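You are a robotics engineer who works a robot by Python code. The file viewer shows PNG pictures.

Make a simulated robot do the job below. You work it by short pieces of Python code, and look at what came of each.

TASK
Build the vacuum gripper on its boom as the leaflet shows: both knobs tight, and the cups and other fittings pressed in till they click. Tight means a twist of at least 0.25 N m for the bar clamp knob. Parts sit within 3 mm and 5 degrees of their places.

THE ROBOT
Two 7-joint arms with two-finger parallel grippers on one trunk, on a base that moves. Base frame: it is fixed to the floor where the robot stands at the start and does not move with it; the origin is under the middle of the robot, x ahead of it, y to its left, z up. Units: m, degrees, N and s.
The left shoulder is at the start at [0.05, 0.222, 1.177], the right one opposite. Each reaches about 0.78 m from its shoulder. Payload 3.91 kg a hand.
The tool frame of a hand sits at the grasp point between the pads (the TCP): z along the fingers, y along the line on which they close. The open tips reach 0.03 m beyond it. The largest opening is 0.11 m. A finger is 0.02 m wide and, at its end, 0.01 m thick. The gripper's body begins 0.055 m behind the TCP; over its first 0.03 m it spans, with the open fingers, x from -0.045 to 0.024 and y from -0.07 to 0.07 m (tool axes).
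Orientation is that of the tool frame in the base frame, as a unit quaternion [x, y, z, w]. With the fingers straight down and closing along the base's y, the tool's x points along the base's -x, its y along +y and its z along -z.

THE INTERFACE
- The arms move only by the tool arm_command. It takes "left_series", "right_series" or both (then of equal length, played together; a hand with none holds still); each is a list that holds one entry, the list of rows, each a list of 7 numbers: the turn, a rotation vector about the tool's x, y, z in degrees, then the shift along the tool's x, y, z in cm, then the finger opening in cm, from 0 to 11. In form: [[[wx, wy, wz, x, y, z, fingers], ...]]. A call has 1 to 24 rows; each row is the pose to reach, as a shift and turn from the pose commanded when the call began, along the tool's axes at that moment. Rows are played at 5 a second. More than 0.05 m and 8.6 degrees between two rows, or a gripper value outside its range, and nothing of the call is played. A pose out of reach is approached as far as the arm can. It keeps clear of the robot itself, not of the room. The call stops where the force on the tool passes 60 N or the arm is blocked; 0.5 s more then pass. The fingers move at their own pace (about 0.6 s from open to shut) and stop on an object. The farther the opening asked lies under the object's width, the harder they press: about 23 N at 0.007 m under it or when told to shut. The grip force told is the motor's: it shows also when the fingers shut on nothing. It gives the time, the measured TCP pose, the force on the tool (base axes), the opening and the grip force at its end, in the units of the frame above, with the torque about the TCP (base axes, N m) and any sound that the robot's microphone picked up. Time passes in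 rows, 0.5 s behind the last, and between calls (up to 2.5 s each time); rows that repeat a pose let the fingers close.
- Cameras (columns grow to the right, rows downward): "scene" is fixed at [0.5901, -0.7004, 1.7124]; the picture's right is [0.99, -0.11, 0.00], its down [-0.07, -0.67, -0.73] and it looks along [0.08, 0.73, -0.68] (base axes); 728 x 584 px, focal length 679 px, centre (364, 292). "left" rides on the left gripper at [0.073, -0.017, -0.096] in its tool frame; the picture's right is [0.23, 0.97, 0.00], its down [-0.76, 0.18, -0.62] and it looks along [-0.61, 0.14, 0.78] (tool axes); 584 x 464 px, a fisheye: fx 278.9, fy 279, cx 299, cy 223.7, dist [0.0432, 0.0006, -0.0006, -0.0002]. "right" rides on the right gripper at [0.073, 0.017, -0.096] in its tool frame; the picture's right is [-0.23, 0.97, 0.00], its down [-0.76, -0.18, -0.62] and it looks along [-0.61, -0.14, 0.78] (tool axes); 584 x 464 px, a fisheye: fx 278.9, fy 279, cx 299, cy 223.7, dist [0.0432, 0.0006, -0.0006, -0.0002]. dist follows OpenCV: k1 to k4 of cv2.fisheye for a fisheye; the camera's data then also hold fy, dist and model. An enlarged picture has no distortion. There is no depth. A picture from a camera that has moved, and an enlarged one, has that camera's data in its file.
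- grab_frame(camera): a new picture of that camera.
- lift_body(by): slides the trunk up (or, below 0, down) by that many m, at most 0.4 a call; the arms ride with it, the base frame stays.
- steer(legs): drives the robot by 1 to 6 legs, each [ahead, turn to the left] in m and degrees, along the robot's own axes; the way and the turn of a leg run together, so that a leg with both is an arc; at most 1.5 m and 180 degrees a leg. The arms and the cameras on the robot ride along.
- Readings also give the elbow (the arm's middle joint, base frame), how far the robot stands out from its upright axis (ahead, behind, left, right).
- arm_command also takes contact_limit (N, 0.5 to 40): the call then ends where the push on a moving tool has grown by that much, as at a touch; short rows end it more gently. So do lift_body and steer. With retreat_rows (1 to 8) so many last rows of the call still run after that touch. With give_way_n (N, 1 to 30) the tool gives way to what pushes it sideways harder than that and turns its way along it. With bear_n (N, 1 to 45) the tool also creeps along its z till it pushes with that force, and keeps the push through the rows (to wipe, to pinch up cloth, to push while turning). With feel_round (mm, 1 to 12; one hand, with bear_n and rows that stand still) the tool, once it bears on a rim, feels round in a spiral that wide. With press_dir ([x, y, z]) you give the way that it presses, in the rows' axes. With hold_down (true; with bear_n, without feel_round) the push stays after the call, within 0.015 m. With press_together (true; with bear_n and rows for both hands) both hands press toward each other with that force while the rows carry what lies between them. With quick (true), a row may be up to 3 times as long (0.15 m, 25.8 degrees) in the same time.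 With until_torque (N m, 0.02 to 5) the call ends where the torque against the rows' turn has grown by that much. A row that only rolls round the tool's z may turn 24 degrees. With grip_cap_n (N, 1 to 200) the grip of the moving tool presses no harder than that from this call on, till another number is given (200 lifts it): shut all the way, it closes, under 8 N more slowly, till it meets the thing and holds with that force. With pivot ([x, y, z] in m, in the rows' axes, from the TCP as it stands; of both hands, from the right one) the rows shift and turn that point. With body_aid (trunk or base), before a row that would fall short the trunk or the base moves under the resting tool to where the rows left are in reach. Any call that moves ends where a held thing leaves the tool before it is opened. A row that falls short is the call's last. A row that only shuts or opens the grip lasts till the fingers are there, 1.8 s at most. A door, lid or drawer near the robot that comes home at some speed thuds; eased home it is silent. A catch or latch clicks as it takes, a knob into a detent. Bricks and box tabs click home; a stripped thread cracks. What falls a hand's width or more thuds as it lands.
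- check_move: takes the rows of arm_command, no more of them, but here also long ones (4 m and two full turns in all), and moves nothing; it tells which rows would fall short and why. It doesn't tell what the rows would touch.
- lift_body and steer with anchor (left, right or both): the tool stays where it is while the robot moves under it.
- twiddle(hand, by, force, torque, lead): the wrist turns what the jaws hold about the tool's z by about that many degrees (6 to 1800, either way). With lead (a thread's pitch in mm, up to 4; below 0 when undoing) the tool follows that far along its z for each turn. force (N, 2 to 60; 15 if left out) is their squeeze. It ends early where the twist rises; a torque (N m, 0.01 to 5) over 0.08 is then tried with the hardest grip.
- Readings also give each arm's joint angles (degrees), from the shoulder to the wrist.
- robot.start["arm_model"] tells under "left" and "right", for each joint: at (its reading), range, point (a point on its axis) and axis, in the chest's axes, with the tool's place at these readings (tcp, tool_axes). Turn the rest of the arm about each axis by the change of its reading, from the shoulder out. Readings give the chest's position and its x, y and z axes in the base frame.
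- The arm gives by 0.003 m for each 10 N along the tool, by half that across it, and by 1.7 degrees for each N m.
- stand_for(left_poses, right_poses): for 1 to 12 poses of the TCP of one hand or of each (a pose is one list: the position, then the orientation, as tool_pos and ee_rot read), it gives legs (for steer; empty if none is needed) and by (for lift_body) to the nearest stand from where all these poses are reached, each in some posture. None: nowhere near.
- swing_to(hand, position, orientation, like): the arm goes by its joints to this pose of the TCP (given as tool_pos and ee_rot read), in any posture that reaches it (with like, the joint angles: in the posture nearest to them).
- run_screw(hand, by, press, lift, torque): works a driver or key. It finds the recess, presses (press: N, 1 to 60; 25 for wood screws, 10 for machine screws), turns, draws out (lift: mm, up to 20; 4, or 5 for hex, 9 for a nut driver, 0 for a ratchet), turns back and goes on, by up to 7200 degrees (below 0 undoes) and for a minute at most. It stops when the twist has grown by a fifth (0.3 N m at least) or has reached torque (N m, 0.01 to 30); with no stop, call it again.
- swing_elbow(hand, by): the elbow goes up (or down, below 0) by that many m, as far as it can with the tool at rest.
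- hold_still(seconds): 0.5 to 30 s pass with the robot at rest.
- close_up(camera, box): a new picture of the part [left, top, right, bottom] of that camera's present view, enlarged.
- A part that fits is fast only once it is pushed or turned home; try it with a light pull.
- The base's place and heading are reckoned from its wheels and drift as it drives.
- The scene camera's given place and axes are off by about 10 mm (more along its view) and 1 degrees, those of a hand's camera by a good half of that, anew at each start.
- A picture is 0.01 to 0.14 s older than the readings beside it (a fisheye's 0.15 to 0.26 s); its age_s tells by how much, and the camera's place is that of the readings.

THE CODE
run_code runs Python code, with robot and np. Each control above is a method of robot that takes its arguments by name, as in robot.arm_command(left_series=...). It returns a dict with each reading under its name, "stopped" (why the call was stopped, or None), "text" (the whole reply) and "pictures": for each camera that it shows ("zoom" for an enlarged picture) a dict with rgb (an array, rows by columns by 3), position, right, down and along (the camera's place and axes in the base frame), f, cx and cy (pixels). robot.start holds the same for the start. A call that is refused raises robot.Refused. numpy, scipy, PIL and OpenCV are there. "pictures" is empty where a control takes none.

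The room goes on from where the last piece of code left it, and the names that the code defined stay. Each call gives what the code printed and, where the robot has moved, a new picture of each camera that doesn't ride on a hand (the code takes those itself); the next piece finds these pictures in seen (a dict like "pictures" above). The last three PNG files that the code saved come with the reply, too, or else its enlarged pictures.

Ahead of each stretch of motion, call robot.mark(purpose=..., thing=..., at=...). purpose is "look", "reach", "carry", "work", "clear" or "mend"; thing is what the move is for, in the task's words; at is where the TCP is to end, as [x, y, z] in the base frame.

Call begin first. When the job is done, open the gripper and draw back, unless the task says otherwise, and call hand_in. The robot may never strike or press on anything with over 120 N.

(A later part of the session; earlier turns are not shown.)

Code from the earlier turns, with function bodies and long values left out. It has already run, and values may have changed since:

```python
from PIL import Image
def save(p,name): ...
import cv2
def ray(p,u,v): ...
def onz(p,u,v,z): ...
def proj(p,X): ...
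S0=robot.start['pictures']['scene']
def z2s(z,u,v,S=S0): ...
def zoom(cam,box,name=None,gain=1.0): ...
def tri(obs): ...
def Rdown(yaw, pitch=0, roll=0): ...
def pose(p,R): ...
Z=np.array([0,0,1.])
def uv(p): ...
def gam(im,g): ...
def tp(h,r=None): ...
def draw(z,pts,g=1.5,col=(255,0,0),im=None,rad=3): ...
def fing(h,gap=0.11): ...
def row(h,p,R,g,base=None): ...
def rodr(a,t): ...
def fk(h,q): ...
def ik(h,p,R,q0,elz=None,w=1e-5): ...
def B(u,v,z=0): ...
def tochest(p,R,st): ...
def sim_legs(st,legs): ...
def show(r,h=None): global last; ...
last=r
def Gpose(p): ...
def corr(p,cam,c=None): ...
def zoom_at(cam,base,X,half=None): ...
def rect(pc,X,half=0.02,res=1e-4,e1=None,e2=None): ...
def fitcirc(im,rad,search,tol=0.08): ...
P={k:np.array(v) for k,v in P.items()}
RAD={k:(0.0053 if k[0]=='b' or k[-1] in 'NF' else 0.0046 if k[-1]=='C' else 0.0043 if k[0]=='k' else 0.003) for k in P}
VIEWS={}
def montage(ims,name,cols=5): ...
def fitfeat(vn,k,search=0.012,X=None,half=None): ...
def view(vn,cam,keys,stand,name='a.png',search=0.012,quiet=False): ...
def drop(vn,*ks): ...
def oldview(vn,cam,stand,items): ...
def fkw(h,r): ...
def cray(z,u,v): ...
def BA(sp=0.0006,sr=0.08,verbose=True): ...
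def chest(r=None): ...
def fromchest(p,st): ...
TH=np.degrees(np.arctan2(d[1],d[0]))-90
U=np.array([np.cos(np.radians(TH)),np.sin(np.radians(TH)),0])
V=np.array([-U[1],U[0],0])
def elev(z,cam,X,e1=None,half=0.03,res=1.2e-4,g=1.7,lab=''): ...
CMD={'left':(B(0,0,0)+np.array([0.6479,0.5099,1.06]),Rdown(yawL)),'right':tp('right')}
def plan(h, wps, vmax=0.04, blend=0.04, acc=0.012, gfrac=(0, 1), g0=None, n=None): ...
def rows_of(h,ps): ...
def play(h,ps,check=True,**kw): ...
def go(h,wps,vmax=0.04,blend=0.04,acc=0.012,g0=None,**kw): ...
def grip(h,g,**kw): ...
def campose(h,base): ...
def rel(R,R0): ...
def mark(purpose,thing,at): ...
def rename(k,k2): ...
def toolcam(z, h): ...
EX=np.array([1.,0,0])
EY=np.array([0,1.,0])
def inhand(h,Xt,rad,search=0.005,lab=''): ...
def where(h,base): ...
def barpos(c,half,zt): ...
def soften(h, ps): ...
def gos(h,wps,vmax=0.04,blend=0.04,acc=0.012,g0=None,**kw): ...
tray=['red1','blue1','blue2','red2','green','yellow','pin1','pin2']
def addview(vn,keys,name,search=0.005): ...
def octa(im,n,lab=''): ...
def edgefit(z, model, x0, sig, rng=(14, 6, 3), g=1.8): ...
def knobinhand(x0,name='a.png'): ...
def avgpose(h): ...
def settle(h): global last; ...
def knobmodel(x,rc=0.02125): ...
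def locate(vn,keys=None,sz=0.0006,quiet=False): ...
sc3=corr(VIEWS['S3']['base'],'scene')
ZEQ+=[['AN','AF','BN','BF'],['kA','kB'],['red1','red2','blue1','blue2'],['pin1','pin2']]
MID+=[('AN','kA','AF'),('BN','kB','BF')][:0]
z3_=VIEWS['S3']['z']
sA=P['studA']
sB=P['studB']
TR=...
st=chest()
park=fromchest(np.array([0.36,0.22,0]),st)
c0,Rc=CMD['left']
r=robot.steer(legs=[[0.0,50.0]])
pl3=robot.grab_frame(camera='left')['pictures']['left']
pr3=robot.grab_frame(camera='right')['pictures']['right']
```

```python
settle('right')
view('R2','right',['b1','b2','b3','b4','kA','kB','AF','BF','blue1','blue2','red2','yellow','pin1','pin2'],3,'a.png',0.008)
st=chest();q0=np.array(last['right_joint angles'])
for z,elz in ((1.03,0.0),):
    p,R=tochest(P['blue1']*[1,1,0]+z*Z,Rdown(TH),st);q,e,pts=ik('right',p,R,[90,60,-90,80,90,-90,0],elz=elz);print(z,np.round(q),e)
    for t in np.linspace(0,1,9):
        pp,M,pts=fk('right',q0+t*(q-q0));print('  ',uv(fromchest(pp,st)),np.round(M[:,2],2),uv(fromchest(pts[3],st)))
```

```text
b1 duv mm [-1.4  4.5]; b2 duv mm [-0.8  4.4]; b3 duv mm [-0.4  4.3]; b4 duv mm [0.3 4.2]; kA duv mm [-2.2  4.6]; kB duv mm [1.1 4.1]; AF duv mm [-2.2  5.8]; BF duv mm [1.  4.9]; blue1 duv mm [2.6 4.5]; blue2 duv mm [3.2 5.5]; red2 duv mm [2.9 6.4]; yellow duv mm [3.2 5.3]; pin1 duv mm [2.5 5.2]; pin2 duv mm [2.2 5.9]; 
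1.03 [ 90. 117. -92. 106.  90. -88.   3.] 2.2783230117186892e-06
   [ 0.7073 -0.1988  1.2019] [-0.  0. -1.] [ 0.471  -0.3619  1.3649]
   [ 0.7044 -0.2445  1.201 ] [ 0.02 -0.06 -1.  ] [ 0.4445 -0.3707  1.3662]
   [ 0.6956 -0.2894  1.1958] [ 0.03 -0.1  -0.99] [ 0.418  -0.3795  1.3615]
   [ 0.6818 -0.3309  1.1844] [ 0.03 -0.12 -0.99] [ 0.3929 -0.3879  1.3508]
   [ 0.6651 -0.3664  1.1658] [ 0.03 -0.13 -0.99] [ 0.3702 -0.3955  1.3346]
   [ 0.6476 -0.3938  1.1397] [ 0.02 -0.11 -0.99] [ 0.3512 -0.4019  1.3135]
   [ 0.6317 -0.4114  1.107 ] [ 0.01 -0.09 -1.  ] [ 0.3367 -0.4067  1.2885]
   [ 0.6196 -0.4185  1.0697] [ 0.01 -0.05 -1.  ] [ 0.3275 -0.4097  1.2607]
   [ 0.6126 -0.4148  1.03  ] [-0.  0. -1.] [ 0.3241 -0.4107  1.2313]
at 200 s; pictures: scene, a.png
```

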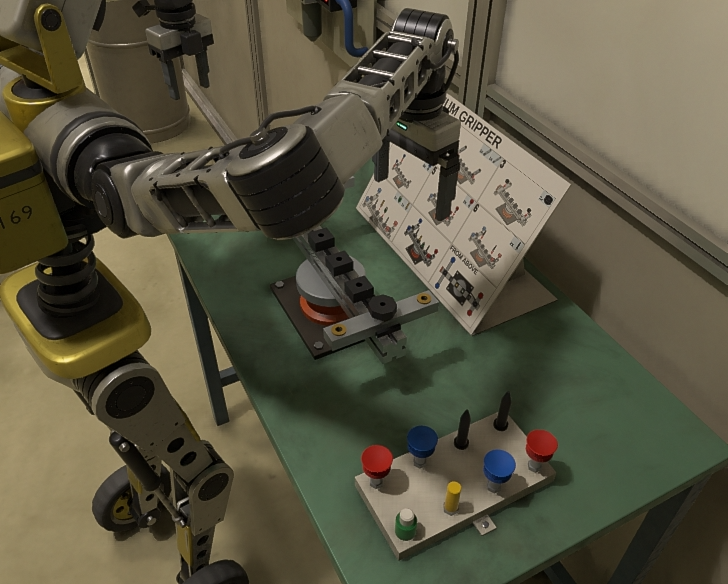

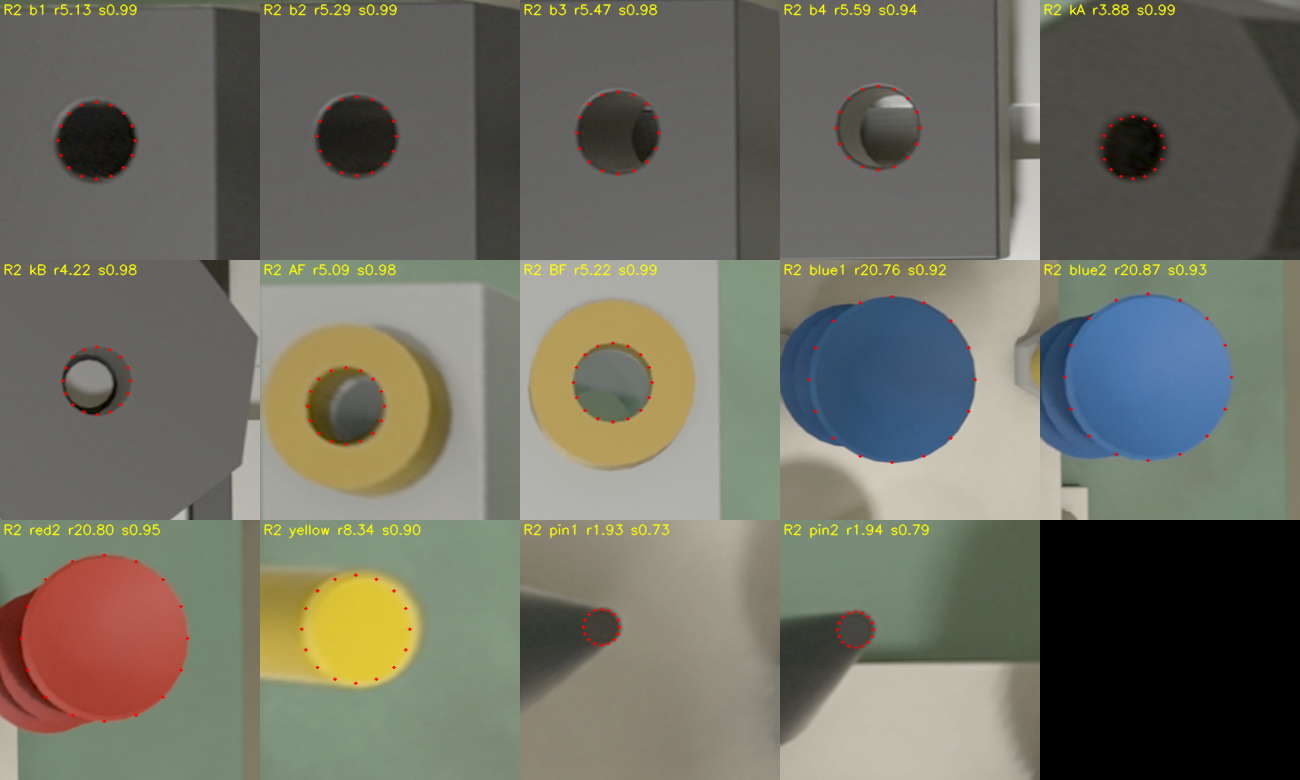

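```python
drop('R2','yellow')
MID+=[('AN','kA','AF')]
def newframe():
    global TH,U,V,sA,sB
    d=P['studA']-P['studB'];TH=np.degrees(np.arctan2(d[1],d[0]))-90
    U=np.array([np.cos(np.radians(TH)),np.sin(np.radians(TH)),0]);V=np.array([-U[1],U[0],0]);sA=P['studA'];sB=P['studB']
    P['green']=P['red1']-0.08*V;P['green'][2]=P['red1'][2]-0.0155
    print('TH',TH,{k:uv(P[k]) for k in tray+['AN','AF','BN','BF','b1','b2','b3','b4','kA','kB']})
BA(verbose=['R2','R1','fing']);newframe()
R0=Rdown(TH);p=P['blue1']*[1,1,0]+1.0*Z
r=robot.swing_to(hand='right',position=[float(x) for x in p],orientation=[float(x) for x in R0.as_quat()],like=[90,117,-96,105,90,-84,3]);show(r,'right');CMD['right']=(p,R0)
view('R3','right',['blue1','blue2','red2','red1','pin1','pin2'],3,'a.png',0.004);where('right',VIEWS['R3']['base']);locate('R3');save(VIEWS['R3']['base'],'b.png')
```

```text
cost 45.0 w 0.0096
left [ 0.34 -0.39  0.26] [2.  3.8 6.3] sd [0.06 0.05 0.05] [0.2 0.2 0.3]
right [-0.22 -0.07 -0.03] [2.3 6.7 0.8] sd [0.14 0.09 0.08] [0.3 0.4 0.3]
scene [-0.08  0.28 -0.33] [-11.1  -1.5   8.8] sd [0.05 0.1  0.09] [2.  1.  1.6]
stands {0: array([-0.0031, -0.0009,  0.0007]), 1: array([-0.0024, -0.0022,  0.0014]), 2: array([-0.0013, -0.0003,  0.0086])}
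R1 res [0.  0.1 0.1 0.1 0.2 0.1] (array([ 0.04, -0.01,  0.  ]), array([0.1, 0.1, 1. ]))
R2 res [0.1 0.1 0.1 0.1 0.2 0.1 0.1 0.  0.  0.1 0.1 0.  0.1] (array([-0.03, -0.02, -0.  ]), array([ 0.1, -0. ,  0.2]))
fing res [0.1 0.4 0.3 0.1 0.1 0.1 0.1 0.1] 
TH 21.55049374756078 {'red1': array([ 0.5415, -0.4172,  0.9383]), 'blue1': array([ 0.6115, -0.4171,  0.9383]), 'blue2': array([ 0.6814, -0.4971,  0.9383]), 'red2': array([ 0.7513, -0.4971,  0.9383]), 'green': array([ 0.5415, -0.4972,  0.9228]), 'yellow': array([ 0.6114, -0.4971,  0.9312]), 'pin1': array([ 0.6814, -0.4171,  0.9573]), 'pin2': array([ 0.7513, -0.4172,  0.9573]), 'AN': array([0.5347, 0.122 , 1.0026]), 'AF': array([0.7585, 0.1222, 1.0026]), 'BN': array([ 0.5747, -0.2374,  1.0026]), 'BF': array([ 0.7186, -0.2374,  1.0026]), 'b1': array([0.6464, 0.0473, 0.9992]), 'b2': array([ 0.6464, -0.0227,  0.9992]), 'b3': array([ 0.6464, -0.0926,  0.9992]), 'b4': array([ 0.6464, -0.1624,  0.9992]), 'kA': array([0.6466, 0.1221, 1.0213]), 'kB': array([ 0.6465, -0.2374,  1.0213])}
{'t': 203.7, 'stopped': None, 'right_tool_pos': [0.7228, -0.1634, 1.0], 'right_ee_rot': [-0.187, 0.982, 0.002, 0.0], 'right_wrist_force': [-0.4, -0.2, -0.1], 'right_ft_torque': [-0.01, 0.02, -0.03], 'right_finger_gap': 0.1098, 'right_grasp_force': 0.1, 'right_joint angles': [85.6, 114.9, -95.7, 104.9, 89.4, -80.1, 3.5], 'robot x, y, heading': [0.2167, 0.1746, 35.0], 'chest position': [0.2146, 0.1781, 1.2338]}

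blue1 duv mm [ 1.  -0.7]; blue2 duv mm [0.5 0.3]; red2 duv mm [-0.8 -2.3]; red1 duv mm [ 1.9 -0.8]; pin1 duv mm [ 0.1 -0.5]; pin2 duv mm [-3.7 -1.5]; 
cmd [ 0.6115 -0.4171  1.    ] | cam [ 2.1  0.6 -1.8] [0.08 0.   0.06] | fk [-0.   1.8  0.6] [ 0.11 -0.    0.01] | read [ 0.8 -0.3  0. ] [0.23 0.04 0.01]
true-cmd [-0.    1.3   0.48] [ 0.48 -0.    0.43] true-read [-0.94  0.63  0.88] [ 0.34 -0.02  0.4 ] res [0.18 0.99 1.4  0.36 0.8  1.08]
at 204 s; pictures: scene, a.png, b.png
```

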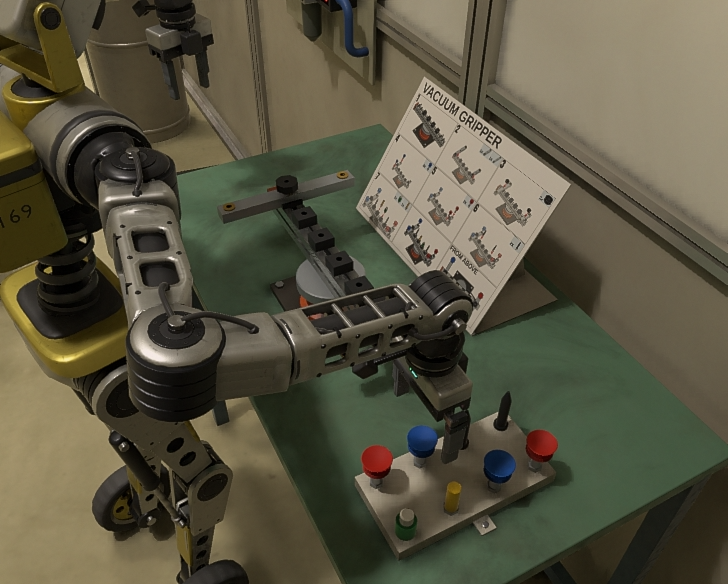

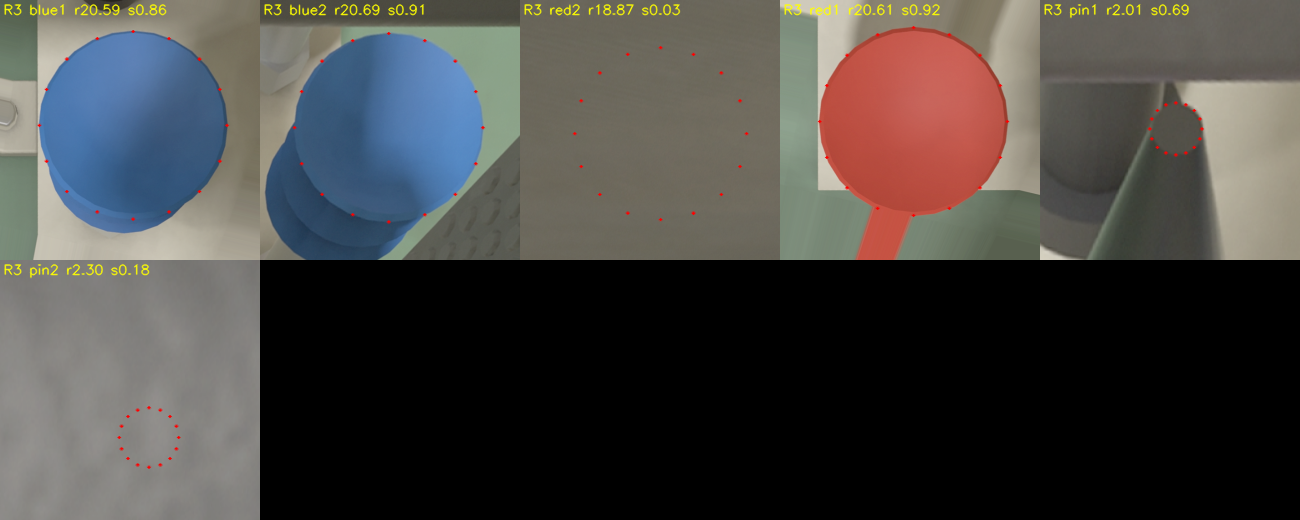

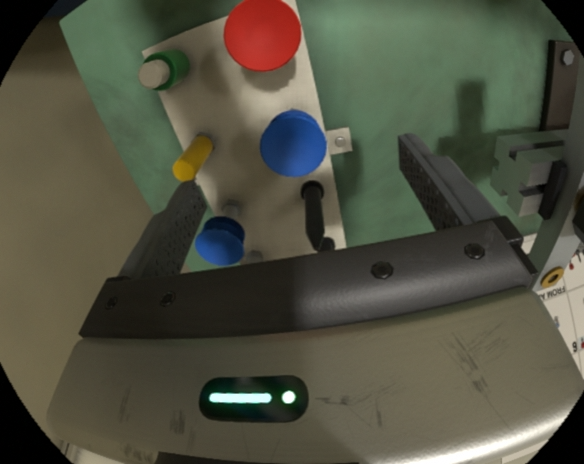

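```python
_fitcirc=fitcirc;LASTSC=[0]
def fitcirc(*a,**k):
    o=_fitcirc(*a,**k);LASTSC[0]=o[3];return o
_fitfeat=fitfeat
def fitfeat(vn,k,*a,**kw):
    o=_fitfeat(vn,k,*a,**kw)
    if LASTSC[0]<0.6: VIEWS[vn]['obs'].pop(k,None);print('[dropped',k,end='] ')
    return o
drop('R3','red2','pin2')
p,R=locate('R3',sz=0.003);p[2]=0.9998;CMD['right']=(p,R)
gc=P['blue1']+0.003*Z
go('right',[(gc+0.03*Z,R0,5.8),(gc,R0,5.6)],acc=0.008,g0=5.8)
grip('right',0)
a=inhand('right',[0,0,0.003],0.021,0.003);print(a[:2]);montage([a[2]],'a.png')
zoom('right',[200,100,400,280],'b.png',1.5);zoom('scene',[355,380,485,484],'c.png',1.7);
```

```text
true-cmd [ 0.3   1.36 -0.01] [ 0.15  0.02 -0.04] true-read [-0.64  0.68  0.4 ] [ 0.01  0.   -0.06] res [0.05 0.01 0.02 0.05]
{'t': 205.1, 'stopped': None, 'right_tool_pos': [0.7218, -0.1654, 0.941], 'right_ee_rot': [-0.187, 0.982, -0.003, -0.002], 'right_wrist_force': [0.6, 0.2, 0.2], 'right_ft_torque': [-0.01, -0.03, -0.01], 'right_finger_gap': 0.0564, 'right_grasp_force': 0.1, 'right_joint angles': [82.5, 111.5, -105.0, 101.9, 87.8, -68.3, 4.2], 'robot x, y, heading': [0.2167, 0.1746, 35.0], 'chest position': [0.2146, 0.1781, 1.2337]}
right joints allow a turn about the tool's z of: [160.0, -170.0]
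{'t': 206.2, 'stopped': None, 'right_tool_pos': [0.7218, -0.1655, 0.9411], 'right_ee_rot': [-0.188, 0.982, 0.0, -0.001], 'right_wrist_force': [0.3, 0.3, -0.3], 'right_ft_torque': [0.03, 0.01, -0.03], 'right_finger_gap': 0.0409, 'right_grasp_force': 23.7, 'right_joint angles': [82.6, 111.6, -105.0, 101.8, 88.2, -68.1, 3.7], 'robot x, y, heading': [0.2167, 0.1746, 35.0], 'chest position': [0.2146, 0.1781, 1.2337]}
right joints allow a turn about the tool's z of: [160.0, -170.0]
(array([-0.0023, -0.0005,  0.003 ]), np.float64(0.020456923677004288))
at 206 s; pictures: scene, a.png, b.png, c.png
```

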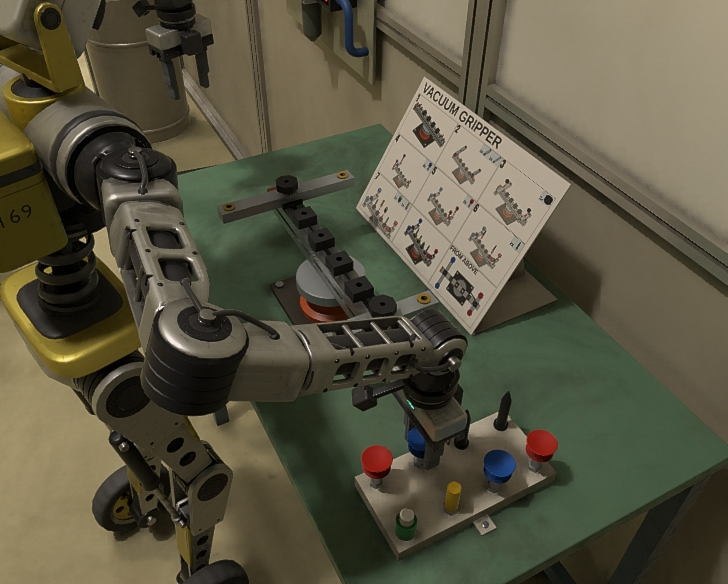

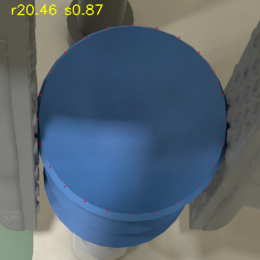

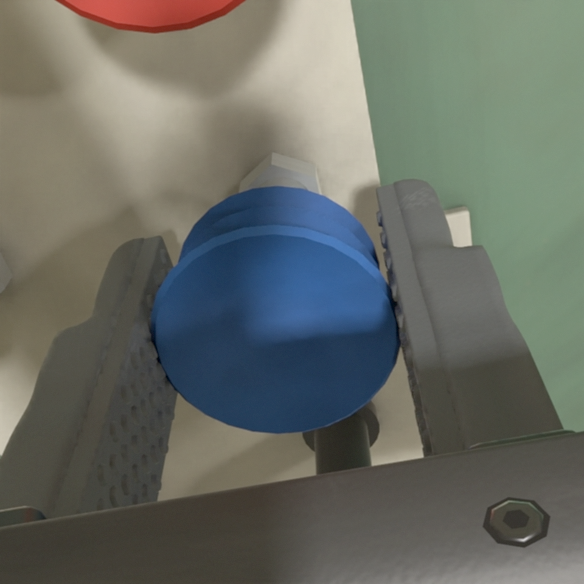

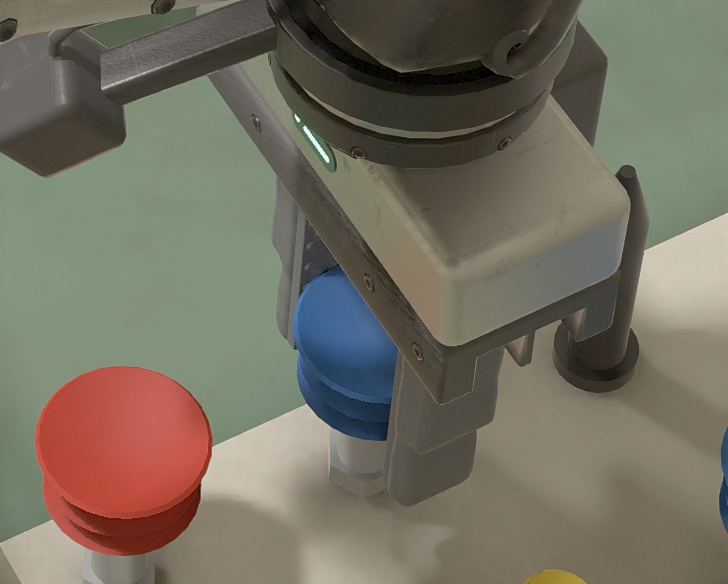

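```python
mark('carry','blue cup',P['AF']+0.0645*Z)
gos('right',[(gc+0.075*Z,R0,0)],acc=0.007,vmax=0.025)
view('R4','right',['blue2','red1','pin1'],3,'d.png',0.004);pT,RT=locate('R4',sz=0.002)
zr=toolcam(zoom('right',[210,90,380,260],'b.png',1.5),'right')
zs_=zoom_at('scene',S0,pT-0.04*Z);Image.fromarray(gam(zs_['rgb'],1.7)).save('a.png');Image.fromarray(elev(zs_,'scene',pT-0.05*Z,half=0.05,res=1.3e-4,g=1.8,lab='TCP-50')).save('c.png')
```

```text
{'t': 208.0, 'stopped': None, 'right_tool_pos': [0.7232, -0.1644, 1.0159], 'right_ee_rot': [-0.188, 0.982, 0.0, -0.001], 'right_wrist_force': [0.6, -0.3, -0.1], 'right_ft_torque': [0.01, 0.01, -0.03], 'right_finger_gap': 0.0409, 'right_grasp_force': 23.0, 'right_joint angles': [84.5, 115.4, -91.7, 105.2, 90.6, -83.1, 3.2], 'robot x, y, heading': [0.2167, 0.1746, 35.0], 'chest position': [0.2166, 0.177, 1.2315]}
right joints allow a turn about the tool's z of: [160.0, -170.0]
[dropped blue2] blue2 duv mm [ 2.6 -1.5]; red1 duv mm [ 1.4 -0.6]; [dropped pin1] pin1 duv mm [ 1.  -0.4]; 
true-cmd [-0.41  0.54 -0.71] [0.   0.17 0.11] true-read [-1.19  1.31 -0.05] [ 0.  0. -0.] res [0.]
at 208 s; pictures: scene, b.png, a.png, c.png
```

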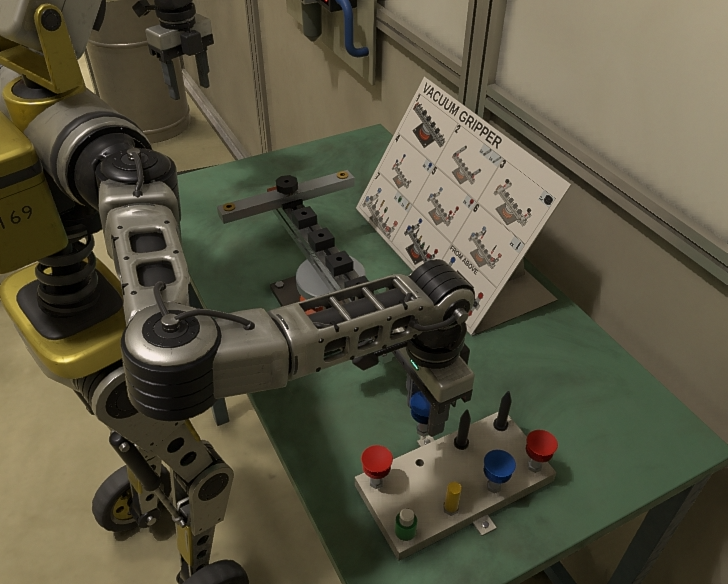

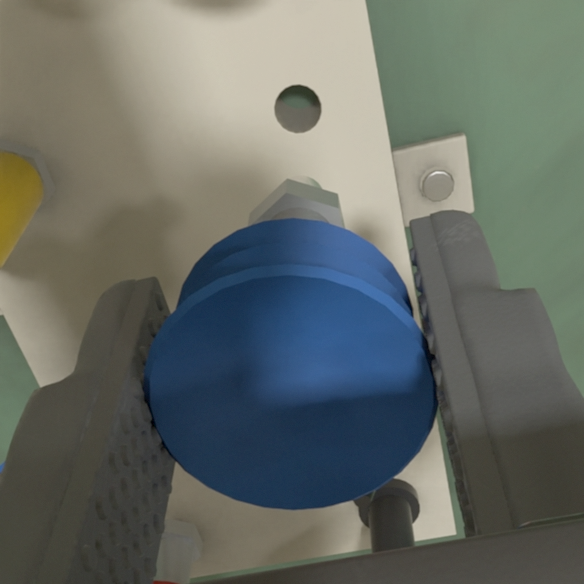

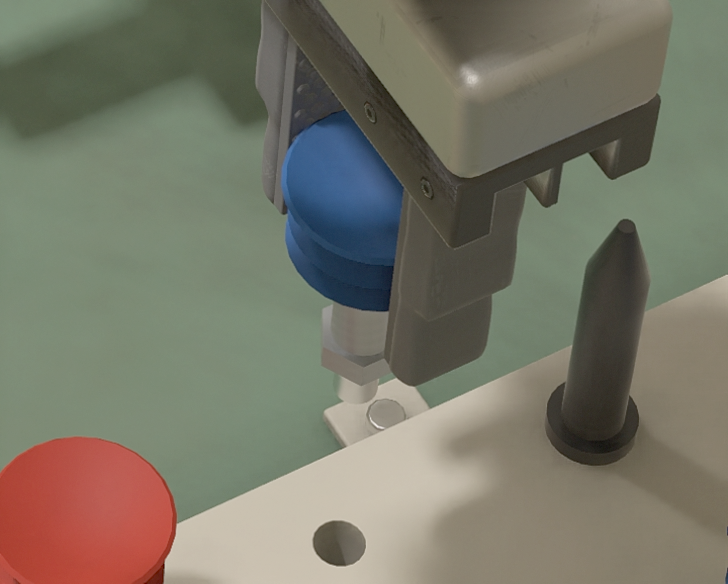

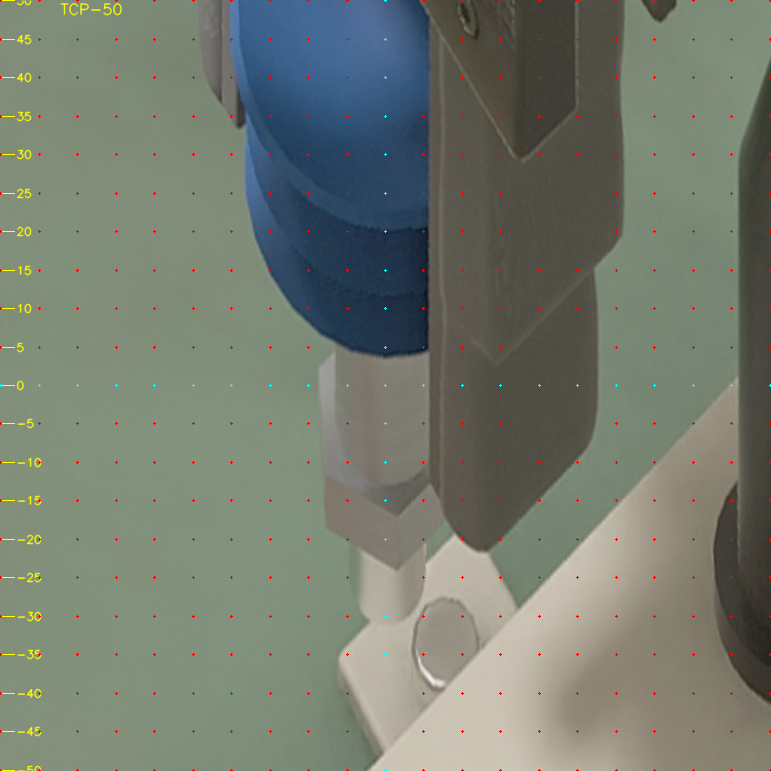

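```python
for k in tray:
    P['h'+k]=P[k]*[1,1,0]+0.8772*Z;RAD['h'+k]=0.0066
addview('R4',['hblue1'],'d.png',0.004);pT,RT=locate('R4',sz=0.002)
CMD['right']=(np.array([pT[0],pT[1],CMD['right'][0][2]]),RT)
tgt=P['AF']
ps=soften('right',plan('right',[(B(0.625,-0.37,1.125),R0,0),(tgt+0.12*Z,R0,0),(tgt+0.099*Z,R0,0)],vmax=0.045,blend=0.06,acc=0.014))
print(np.array([uv(p[0]) for p in ps]))
play('right',ps);settle('right')
view('R5','right',['AF','kA','b1'],3,'a.png',0.004);pT,RT=locate('R5',sz=0.001);print(uv(pT-tgt))
zr=toolcam(zoom('right',[210,70,380,240],'b.png',1.5),'right')
zs_=zoom_at('scene',S0,tgt+0.04*Z);Image.fromarray(elev(zs_,'scene',tgt+0.04*Z,half=0.06,res=1.5e-4,g=1.8,lab='target+40')).save('c.png')
```

```text
hblue1 [ 1.7 -0.7]; 
true-cmd [-0.45  0.45 -2.32] [0.01 0.18 0.15] true-read [-1.24  1.22 -1.66] [0.01 0.02 0.04] res [0.04 0.05]
[[ 0.6126 -0.4113  1.0288]
 [ 0.6159 -0.4006  1.0539]
 [ 0.621  -0.3832  1.0895]
 [ 0.6286 -0.3563  1.1145]
 [ 0.6385 -0.3201  1.1245]
 [ 0.65   -0.2777  1.1246]
 [ 0.6616 -0.2351  1.1243]
 [ 0.6731 -0.1925  1.1241]
 [ 0.6847 -0.15    1.1239]
 [ 0.6962 -0.1074  1.1237]
 [ 0.7078 -0.0648  1.1235]
 [ 0.7194 -0.0222  1.1233]
 [ 0.7309  0.0204  1.1231]
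 [ 0.7425  0.063   1.1229]
 [ 0.7532  0.1027  1.1227]
 [ 0.7585  0.122   1.1151]
 [ 0.7585  0.1221  1.105 ]
 [ 0.7585  0.1222  1.102 ]
 [ 0.7585  0.1222  1.1016]]
{'t': 212.1, 'stopped': None, 'right_tool_pos': [0.6635, 0.392, 1.1008], 'right_ee_rot': [-0.187, 0.982, -0.001, 0.001], 'right_wrist_force': [0.2, -0.3, -0.5], 'right_ft_torque': [0.02, 0.0, 0.01], 'right_finger_gap': 0.0409, 'right_grasp_force': 22.8, 'right_joint angles': [92.8, 22.7, -82.8, 82.9, 91.5, -98.6, 74.1], 'robot x, y, heading': [0.2167, 0.1746, 35.0], 'chest position': [0.2159, 0.1764, 1.2308]}
right joints allow a turn about the tool's z of: [100.0, -240.0]
AF duv mm [2.  0.6]; b1 duv mm [2.5 0.1]; 
true-cmd [ 0.55 -0.74 -2.36] [-0.05 -0.08 -0.14] true-read [-1.87  0.33 -0.8 ] [ 0.02 -0.01 -0.18] res [0.08 0.09]
[ 0.0006 -0.0007  0.0966]
at 213 s; pictures: scene, a.png, b.png, c.png
```

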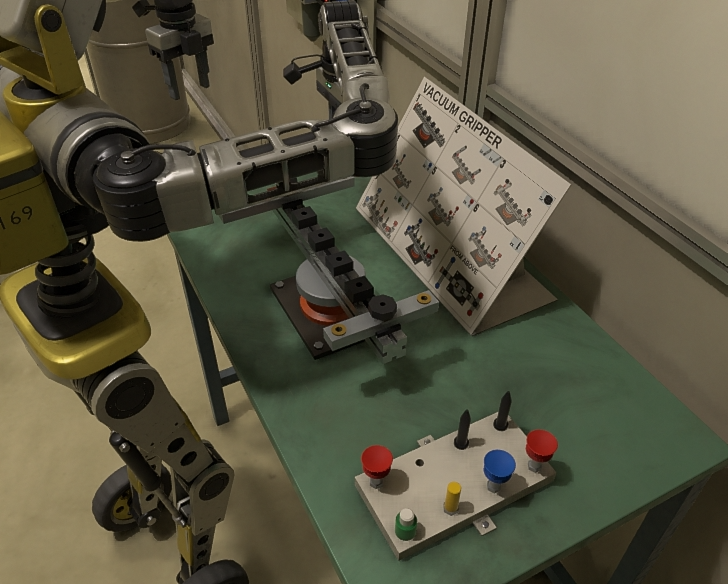

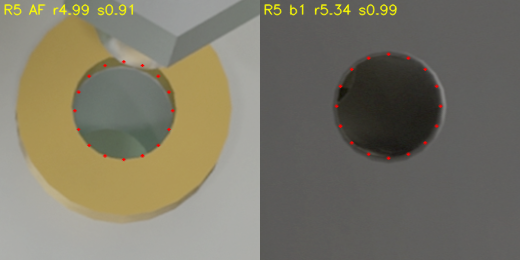

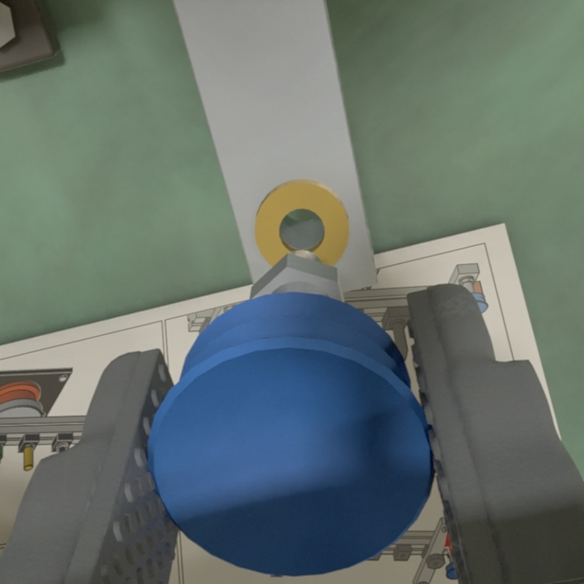

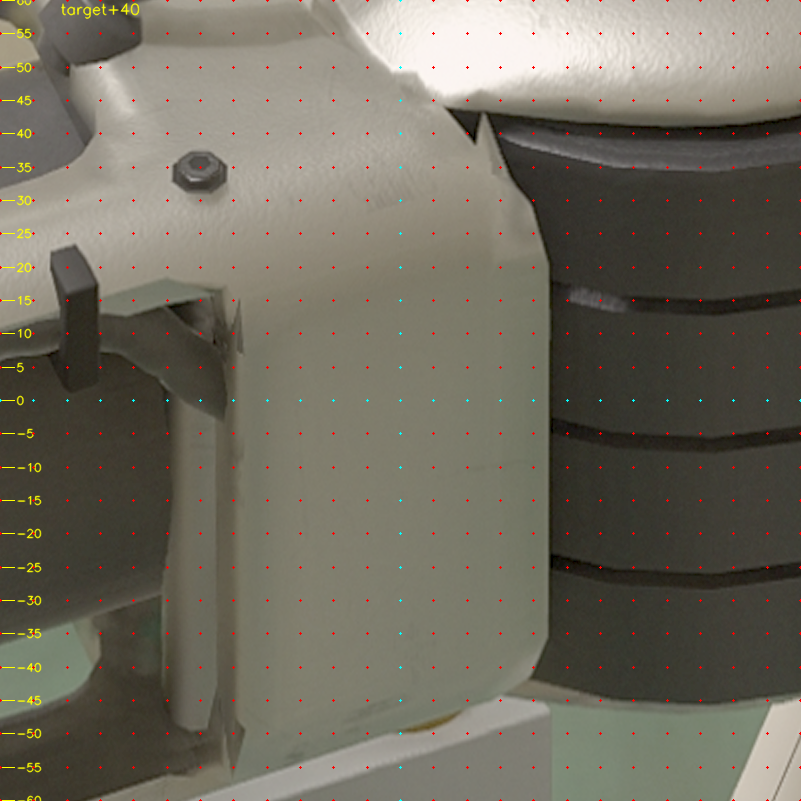

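```python
def plane(z,zt,half=0.014,res=6e-5,circ=(),lab='',g=1.5):
    im,n=rect(z,np.array([0,0,zt]),half,res,-EY,EX);im=gam(im,g).copy()
    for k in range(-int(half*1000),int(half*1000)+1):
        c_=(0,255,255) if k%5==0 else (255,255,255)
        cv2.circle(im,(int(round(n+k*1e-3/res)),n),1,c_,-1);cv2.circle(im,(n,int(round(n+k*1e-3/res))),1,c_,-1)
    for x,y,r_ in circ:
        for a in np.linspace(0,2*np.pi,48,endpoint=False):cv2.circle(im,(int((n+(-y+r_*np.cos(a))/res)*16),int((n+(x+r_*np.sin(a))/res)*16)),16,(255,0,0),-1,cv2.LINE_AA,4)
    cv2.putText(im,f'{lab} z={zt*1000:.1f} (left=+y, down=+x)',(3,14),0,.45,(255,255,0),1,cv2.LINE_AA);return im
zr2=toolcam(zoom('right',[255,100,335,180]),'right')
hole=RT.inv().apply(tgt-pT);print(hole)
montage([plane(zr2,hole[2],circ=[(hole[0],hole[1],.0052),(hole[0],hole[1],.011)],lab='hole'),plane(zr2,0.075,circ=[(-.0004,-.0003,.004)],lab='tip'),plane(zr2,0.055,circ=[(-.0004,-.0003,.0098),(-.0004,-.0003,.007)],lab='hex top'),
 plane(zr,0.002,half=.028,res=12e-5,circ=[(-.0004,-.0003,.021)],lab='rim'),plane(zr,0.021,half=.028,res=12e-5,circ=[(-.0004,-.0003,.019)],lab='bellows')],'a.png',3)
```

```text
[0.0007 0.0009 0.0966]
at 213 s; pictures: a.png
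```

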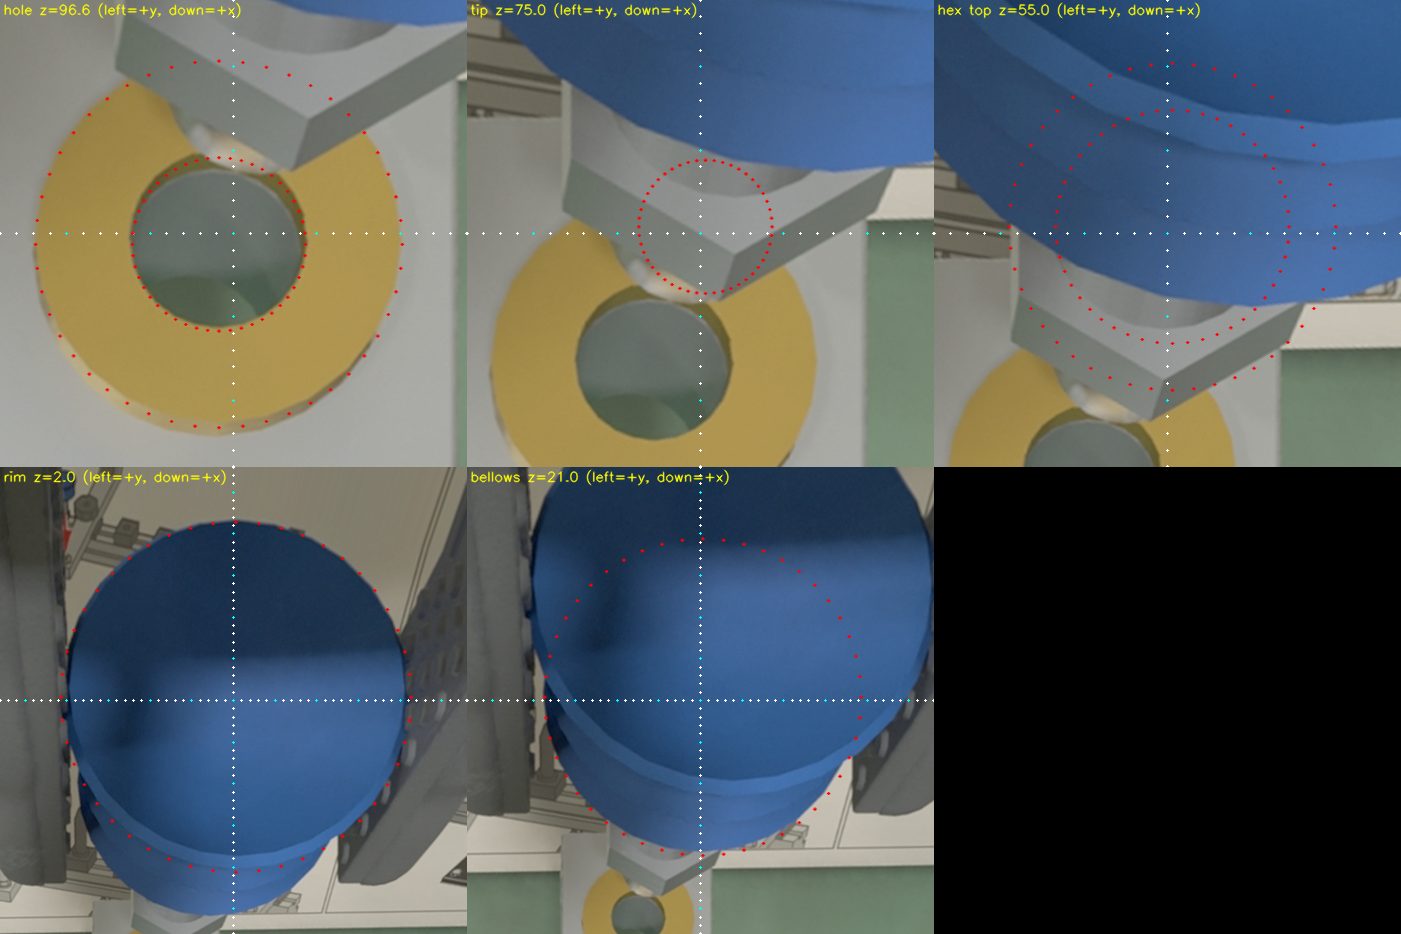

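```python
CMD['right']=(pT,RT)
tc_=tgt-R0.apply([-0.0005,-0.0002,0])
ps=[(tc_+z*Z,R0,0) for z in (0.093,0.088,0.083,0.079,0.076,0.073,0.070,0.067,0.064,0.061,0.059)]
r=play('right',ps,contact_limit=8)
view('R6','right',['b1','kA'],3,'a.png',0.004);pT,RT=locate('R6',sz=0.001);print(uv(pT-tgt))
zr=toolcam(zoom('right',[210,70,380,240],'b.png',1.5),'right')
```

```text
{'t': 215.3, 'stopped': None, 'right_tool_pos': [0.6616, 0.3924, 1.0644], 'right_ee_rot': [-0.186, 0.982, -0.003, 0.001], 'right_wrist_force': [1.4, 2.4, 1.6], 'right_ft_torque': [-0.28, 0.0, 0.0], 'right_finger_gap': 0.0409, 'right_grasp_force': 22.7, 'right_joint angles': [89.1, 23.0, -84.3, 84.1, 88.5, -95.6, 74.6], 'robot x, y, heading': [0.2168, 0.1746, 35.0], 'chest position': [0.2159, 0.1767, 1.2308]}
right joints allow a turn about the tool's z of: [90.0, -240.0]
heard: snap
b1 duv mm [ 2.4 -0.1]; 
true-cmd [-0.4   0.59  2.26] [-0.31 -0.16 -0.05] true-read [-1.76  1.01 -0.01] [ 0.    0.   -0.01] res [0.01]
[-0.0009  0.0008  0.0613]
at 215 s; pictures: scene, a.png, b.png
```

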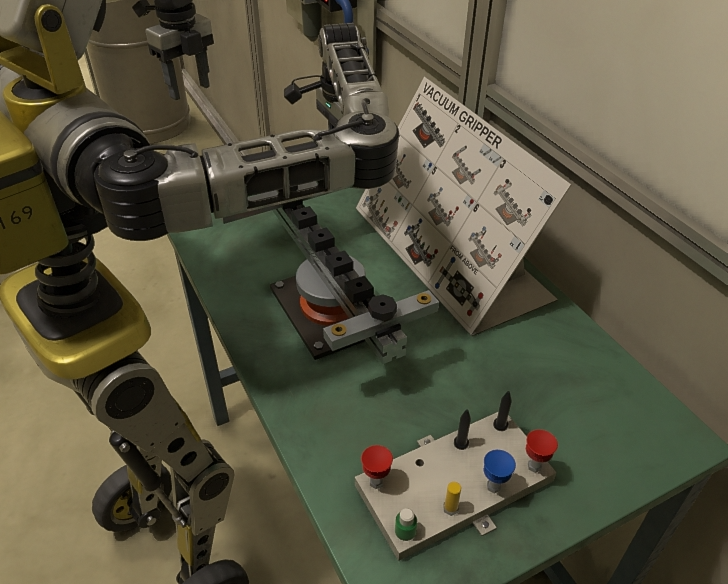

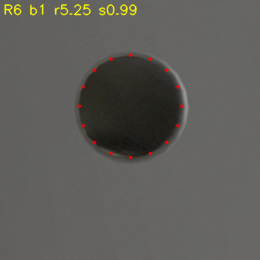

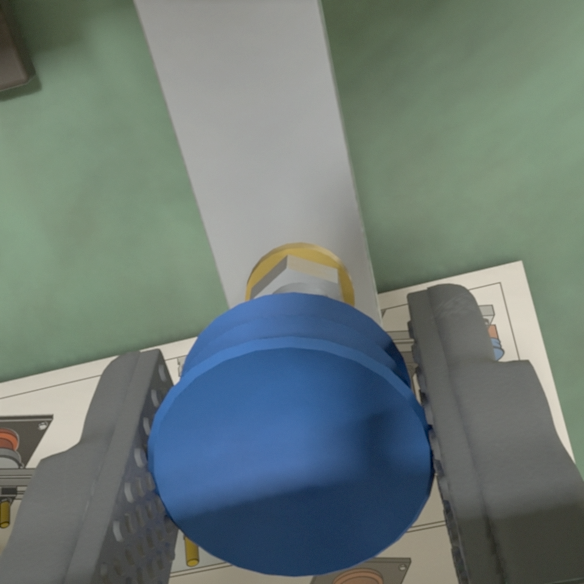

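```python
mark('work','blue cup',tc_+0.061*Z)
c0=CMD['right'][0].copy();z0=last['right_tool_pos'][2]
r=play('right',[(c0-0.003*Z,R0,0)],check=False)
F=r['right_wrist_force'][2]+0.4;print('pressed',F,r['right_tool_pos'][2]-z0)
r=play('right',[(c0-0.003*Z+(F+4)*0.0003*Z,R0,0)],check=False)
print('pull',r['right_wrist_force'],r['right_tool_pos'][2]-z0)
zr=toolcam(zoom('right',[210,70,380,240],'b.png',1.5),'right')
```

```text
{'t': 215.7, 'stopped': None, 'right_tool_pos': [0.6616, 0.3924, 1.0644], 'right_ee_rot': [-0.186, 0.982, -0.003, 0.002], 'right_wrist_force': [1.8, 3.2, 8.2], 'right_ft_torque': [-0.28, -0.06, -0.03], 'right_finger_gap': 0.0409, 'right_grasp_force': 22.8, 'right_joint angles': [89.1, 23.0, -84.3, 84.0, 88.4, -95.5, 74.5], 'robot x, y, heading': [0.2167, 0.1746, 35.0], 'chest position': [0.2154, 0.1765, 1.2309]}
right joints allow a turn about the tool's z of: [100.0, -240.0]
pressed 8.6 0.0
{'t': 216.2, 'stopped': None, 'right_tool_pos': [0.6616, 0.3924, 1.0644], 'right_ee_rot': [-0.186, 0.982, -0.003, 0.002], 'right_wrist_force': [1.5, 3.2, 3.2], 'right_ft_torque': [-0.2, -0.06, 0.03], 'right_finger_gap': 0.0409, 'right_grasp_force': 22.8, 'right_joint angles': [89.1, 23.0, -84.2, 84.2, 88.4, -95.6, 74.7], 'robot x, y, heading': [0.2168, 0.1746, 35.0], 'chest position': [0.2161, 0.1767, 1.2307]}
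right joints allow a turn about the tool's z of: [90.0, -240.0]
pull [1.5, 3.2, 3.2] 0.0
at 216 s; pictures: scene, b.png
```

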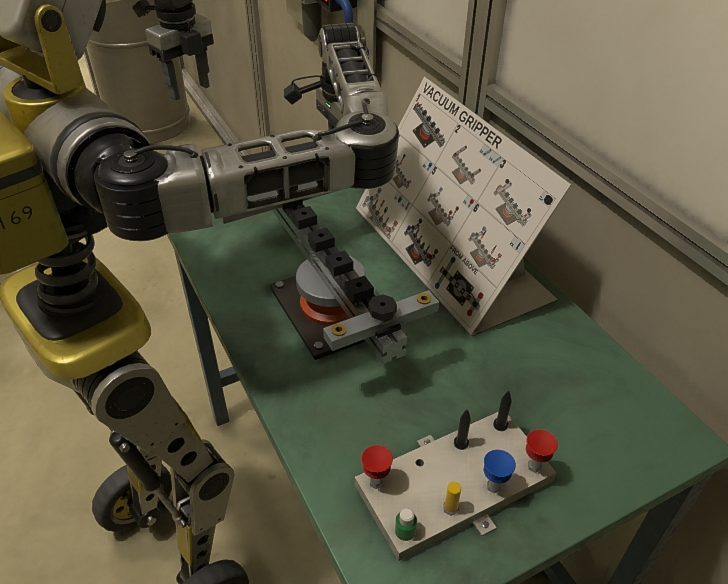

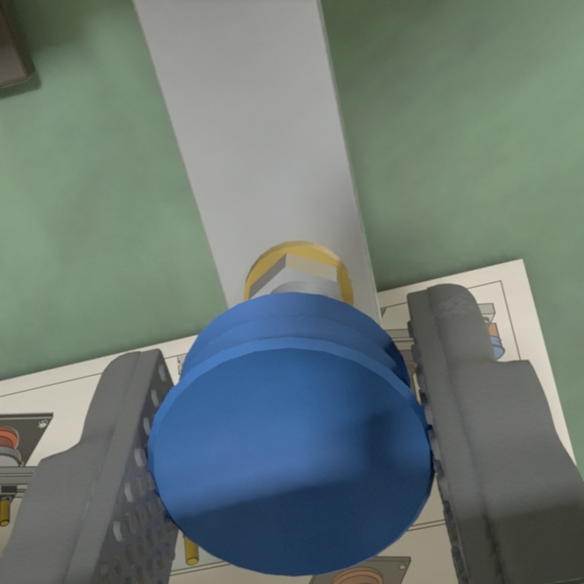

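```python
c1=CMD['right'][0].copy()
r=play('right',[(c1+0.0025*Z,R0,0),(c1+0.0035*Z,R0,0)],check=False)
print('pull',r['right_wrist_force'],r['right_tool_pos'][2]-z0,'cmd above seat',CMD['right'][0][2]-tgt[2])
```

```text
{'t': 216.6, 'stopped': None, 'right_tool_pos': [0.6617, 0.3926, 1.0644], 'right_ee_rot': [-0.187, 0.982, -0.004, 0.002], 'right_wrist_force': [2.0, 1.2, -4.1], 'right_ft_torque': [-0.22, -0.1, -0.05], 'right_finger_gap': 0.0409, 'right_grasp_force': 23.0, 'right_joint angles': [89.1, 22.9, -84.2, 84.1, 88.4, -95.7, 74.6], 'robot x, y, heading': [0.2167, 0.1746, 35.0], 'chest position': [0.2164, 0.1767, 1.2306]}
right joints allow a turn about the tool's z of: [90.0, -240.0]
pull [2.0, 1.2, -4.1] 0.0 cmd above seat 0.06328
at 217 s; pictures: scene
```

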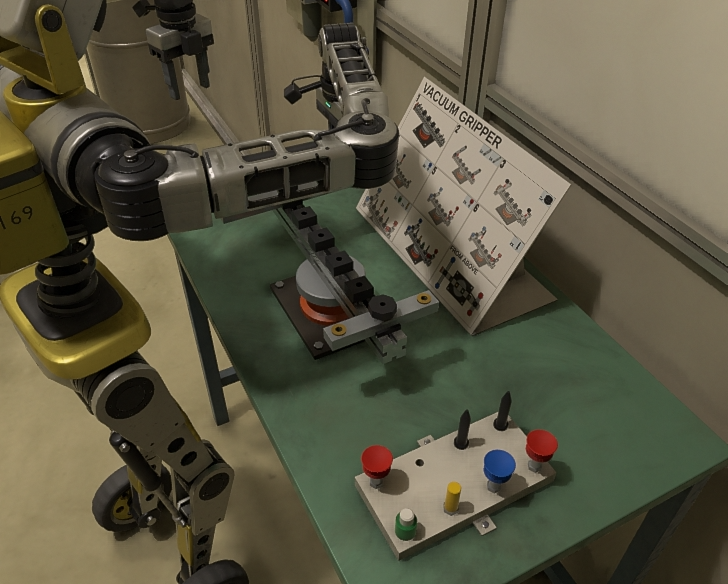

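```python
H='right'
def release_to(thing,nxt,nthing,gopen,gnext,zup,zh,via=(),Rn=None):
    Rn=Rn or R0;c0,Rc=CMD[H];c0=c0.copy();up=c0.copy();up[2]=zup
    mark('clear',thing,up);grip(H,gopen)
    mark('reach',nthing,P[nxt]);hv=P[nxt]*[1,1,0]+zh*Z
    ps=soften(H,plan(H,[(up,Rc,gopen)]+[(v_,Rn,gnext) for v_ in via]+[(hv+0.06*Z,Rn,gnext),(hv,Rn,gnext)],vmax=0.047,blend=0.05,acc=0.015))
    play(H,ps);settle(H)
release_to('blue cup','blue2','blue cup',5.8,5.8,1.125,0.98,via=[B(0.70,-0.27,1.10)])
view('R7',H,['blue2','hblue1','pin1','red2','red1'],3,'a.png',0.004);pT,RT=locate('R7',sz=0.002);save(VIEWS['R7']['base'],'b.png')
P['cAF']=P['AF']+0.0611*Z;RAD['cAF']=0.0205
view('S5','scene',['cAF','hblue1'],3,'d.png',0.004)
zs_=zoom_at('scene',S0,tgt+0.03*Z);Image.fromarray(elev(zs_,'scene',tgt+0.03*Z,half=0.05,res=1.3e-4,g=1.8,lab='target+30')).save('c.png')
```

```text
{'t': 217.6, 'stopped': None, 'right_tool_pos': [0.6617, 0.3927, 1.0645], 'right_ee_rot': [-0.187, 0.982, -0.004, 0.001], 'right_wrist_force': [0.3, -0.3, 0.6], 'right_ft_torque': [0.0, 0.0, -0.03], 'right_finger_gap': 0.0576, 'right_grasp_force': 0.0, 'right_joint angles': [89.1, 22.8, -84.2, 83.8, 88.4, -95.7, 74.5], 'robot x, y, heading': [0.2167, 0.1746, 35.0], 'chest position': [0.2158, 0.1764, 1.2308]}
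right joints allow a turn about the tool's z of: [100.0, -240.0]
{'t': 222.0, 'stopped': None, 'right_tool_pos': [0.8172, -0.2127, 0.9824], 'right_ee_rot': [-0.187, 0.982, -0.001, 0.002], 'right_wrist_force': [-0.3, 0.8, -0.5], 'right_ft_torque': [-0.01, 0.02, 0.02], 'right_finger_gap': 0.0576, 'right_grasp_force': 0.2, 'right_joint angles': [78.7, 98.5, -92.7, 72.5, 95.7, -77.1, -13.2], 'robot x, y, heading': [0.2167, 0.1746, 35.0], 'chest position': [0.2157, 0.176, 1.2288]}
right joints allow a turn about the tool's z of: [180.0, -160.0]
blue2 duv mm [ 1.7 -2.9]; hblue1 duv mm [ 1.2 -2.3]; pin1 duv mm [ 0.9 -3.2]; [dropped red2] red2 duv mm [ 0.4 -2.8]; 
true-cmd [0.74 0.7  0.54] [-0.19 -0.31  0.01] true-read [-0.38  2.17 -0.82] [-0.06 -0.07  0.02] res [0.38 0.41 0.48]
cAF duv mm [-1.5 -3. ]; hblue1 duv mm [0.8 1.2];
at 222 s; pictures: scene, b.png, d.png, c.png
```

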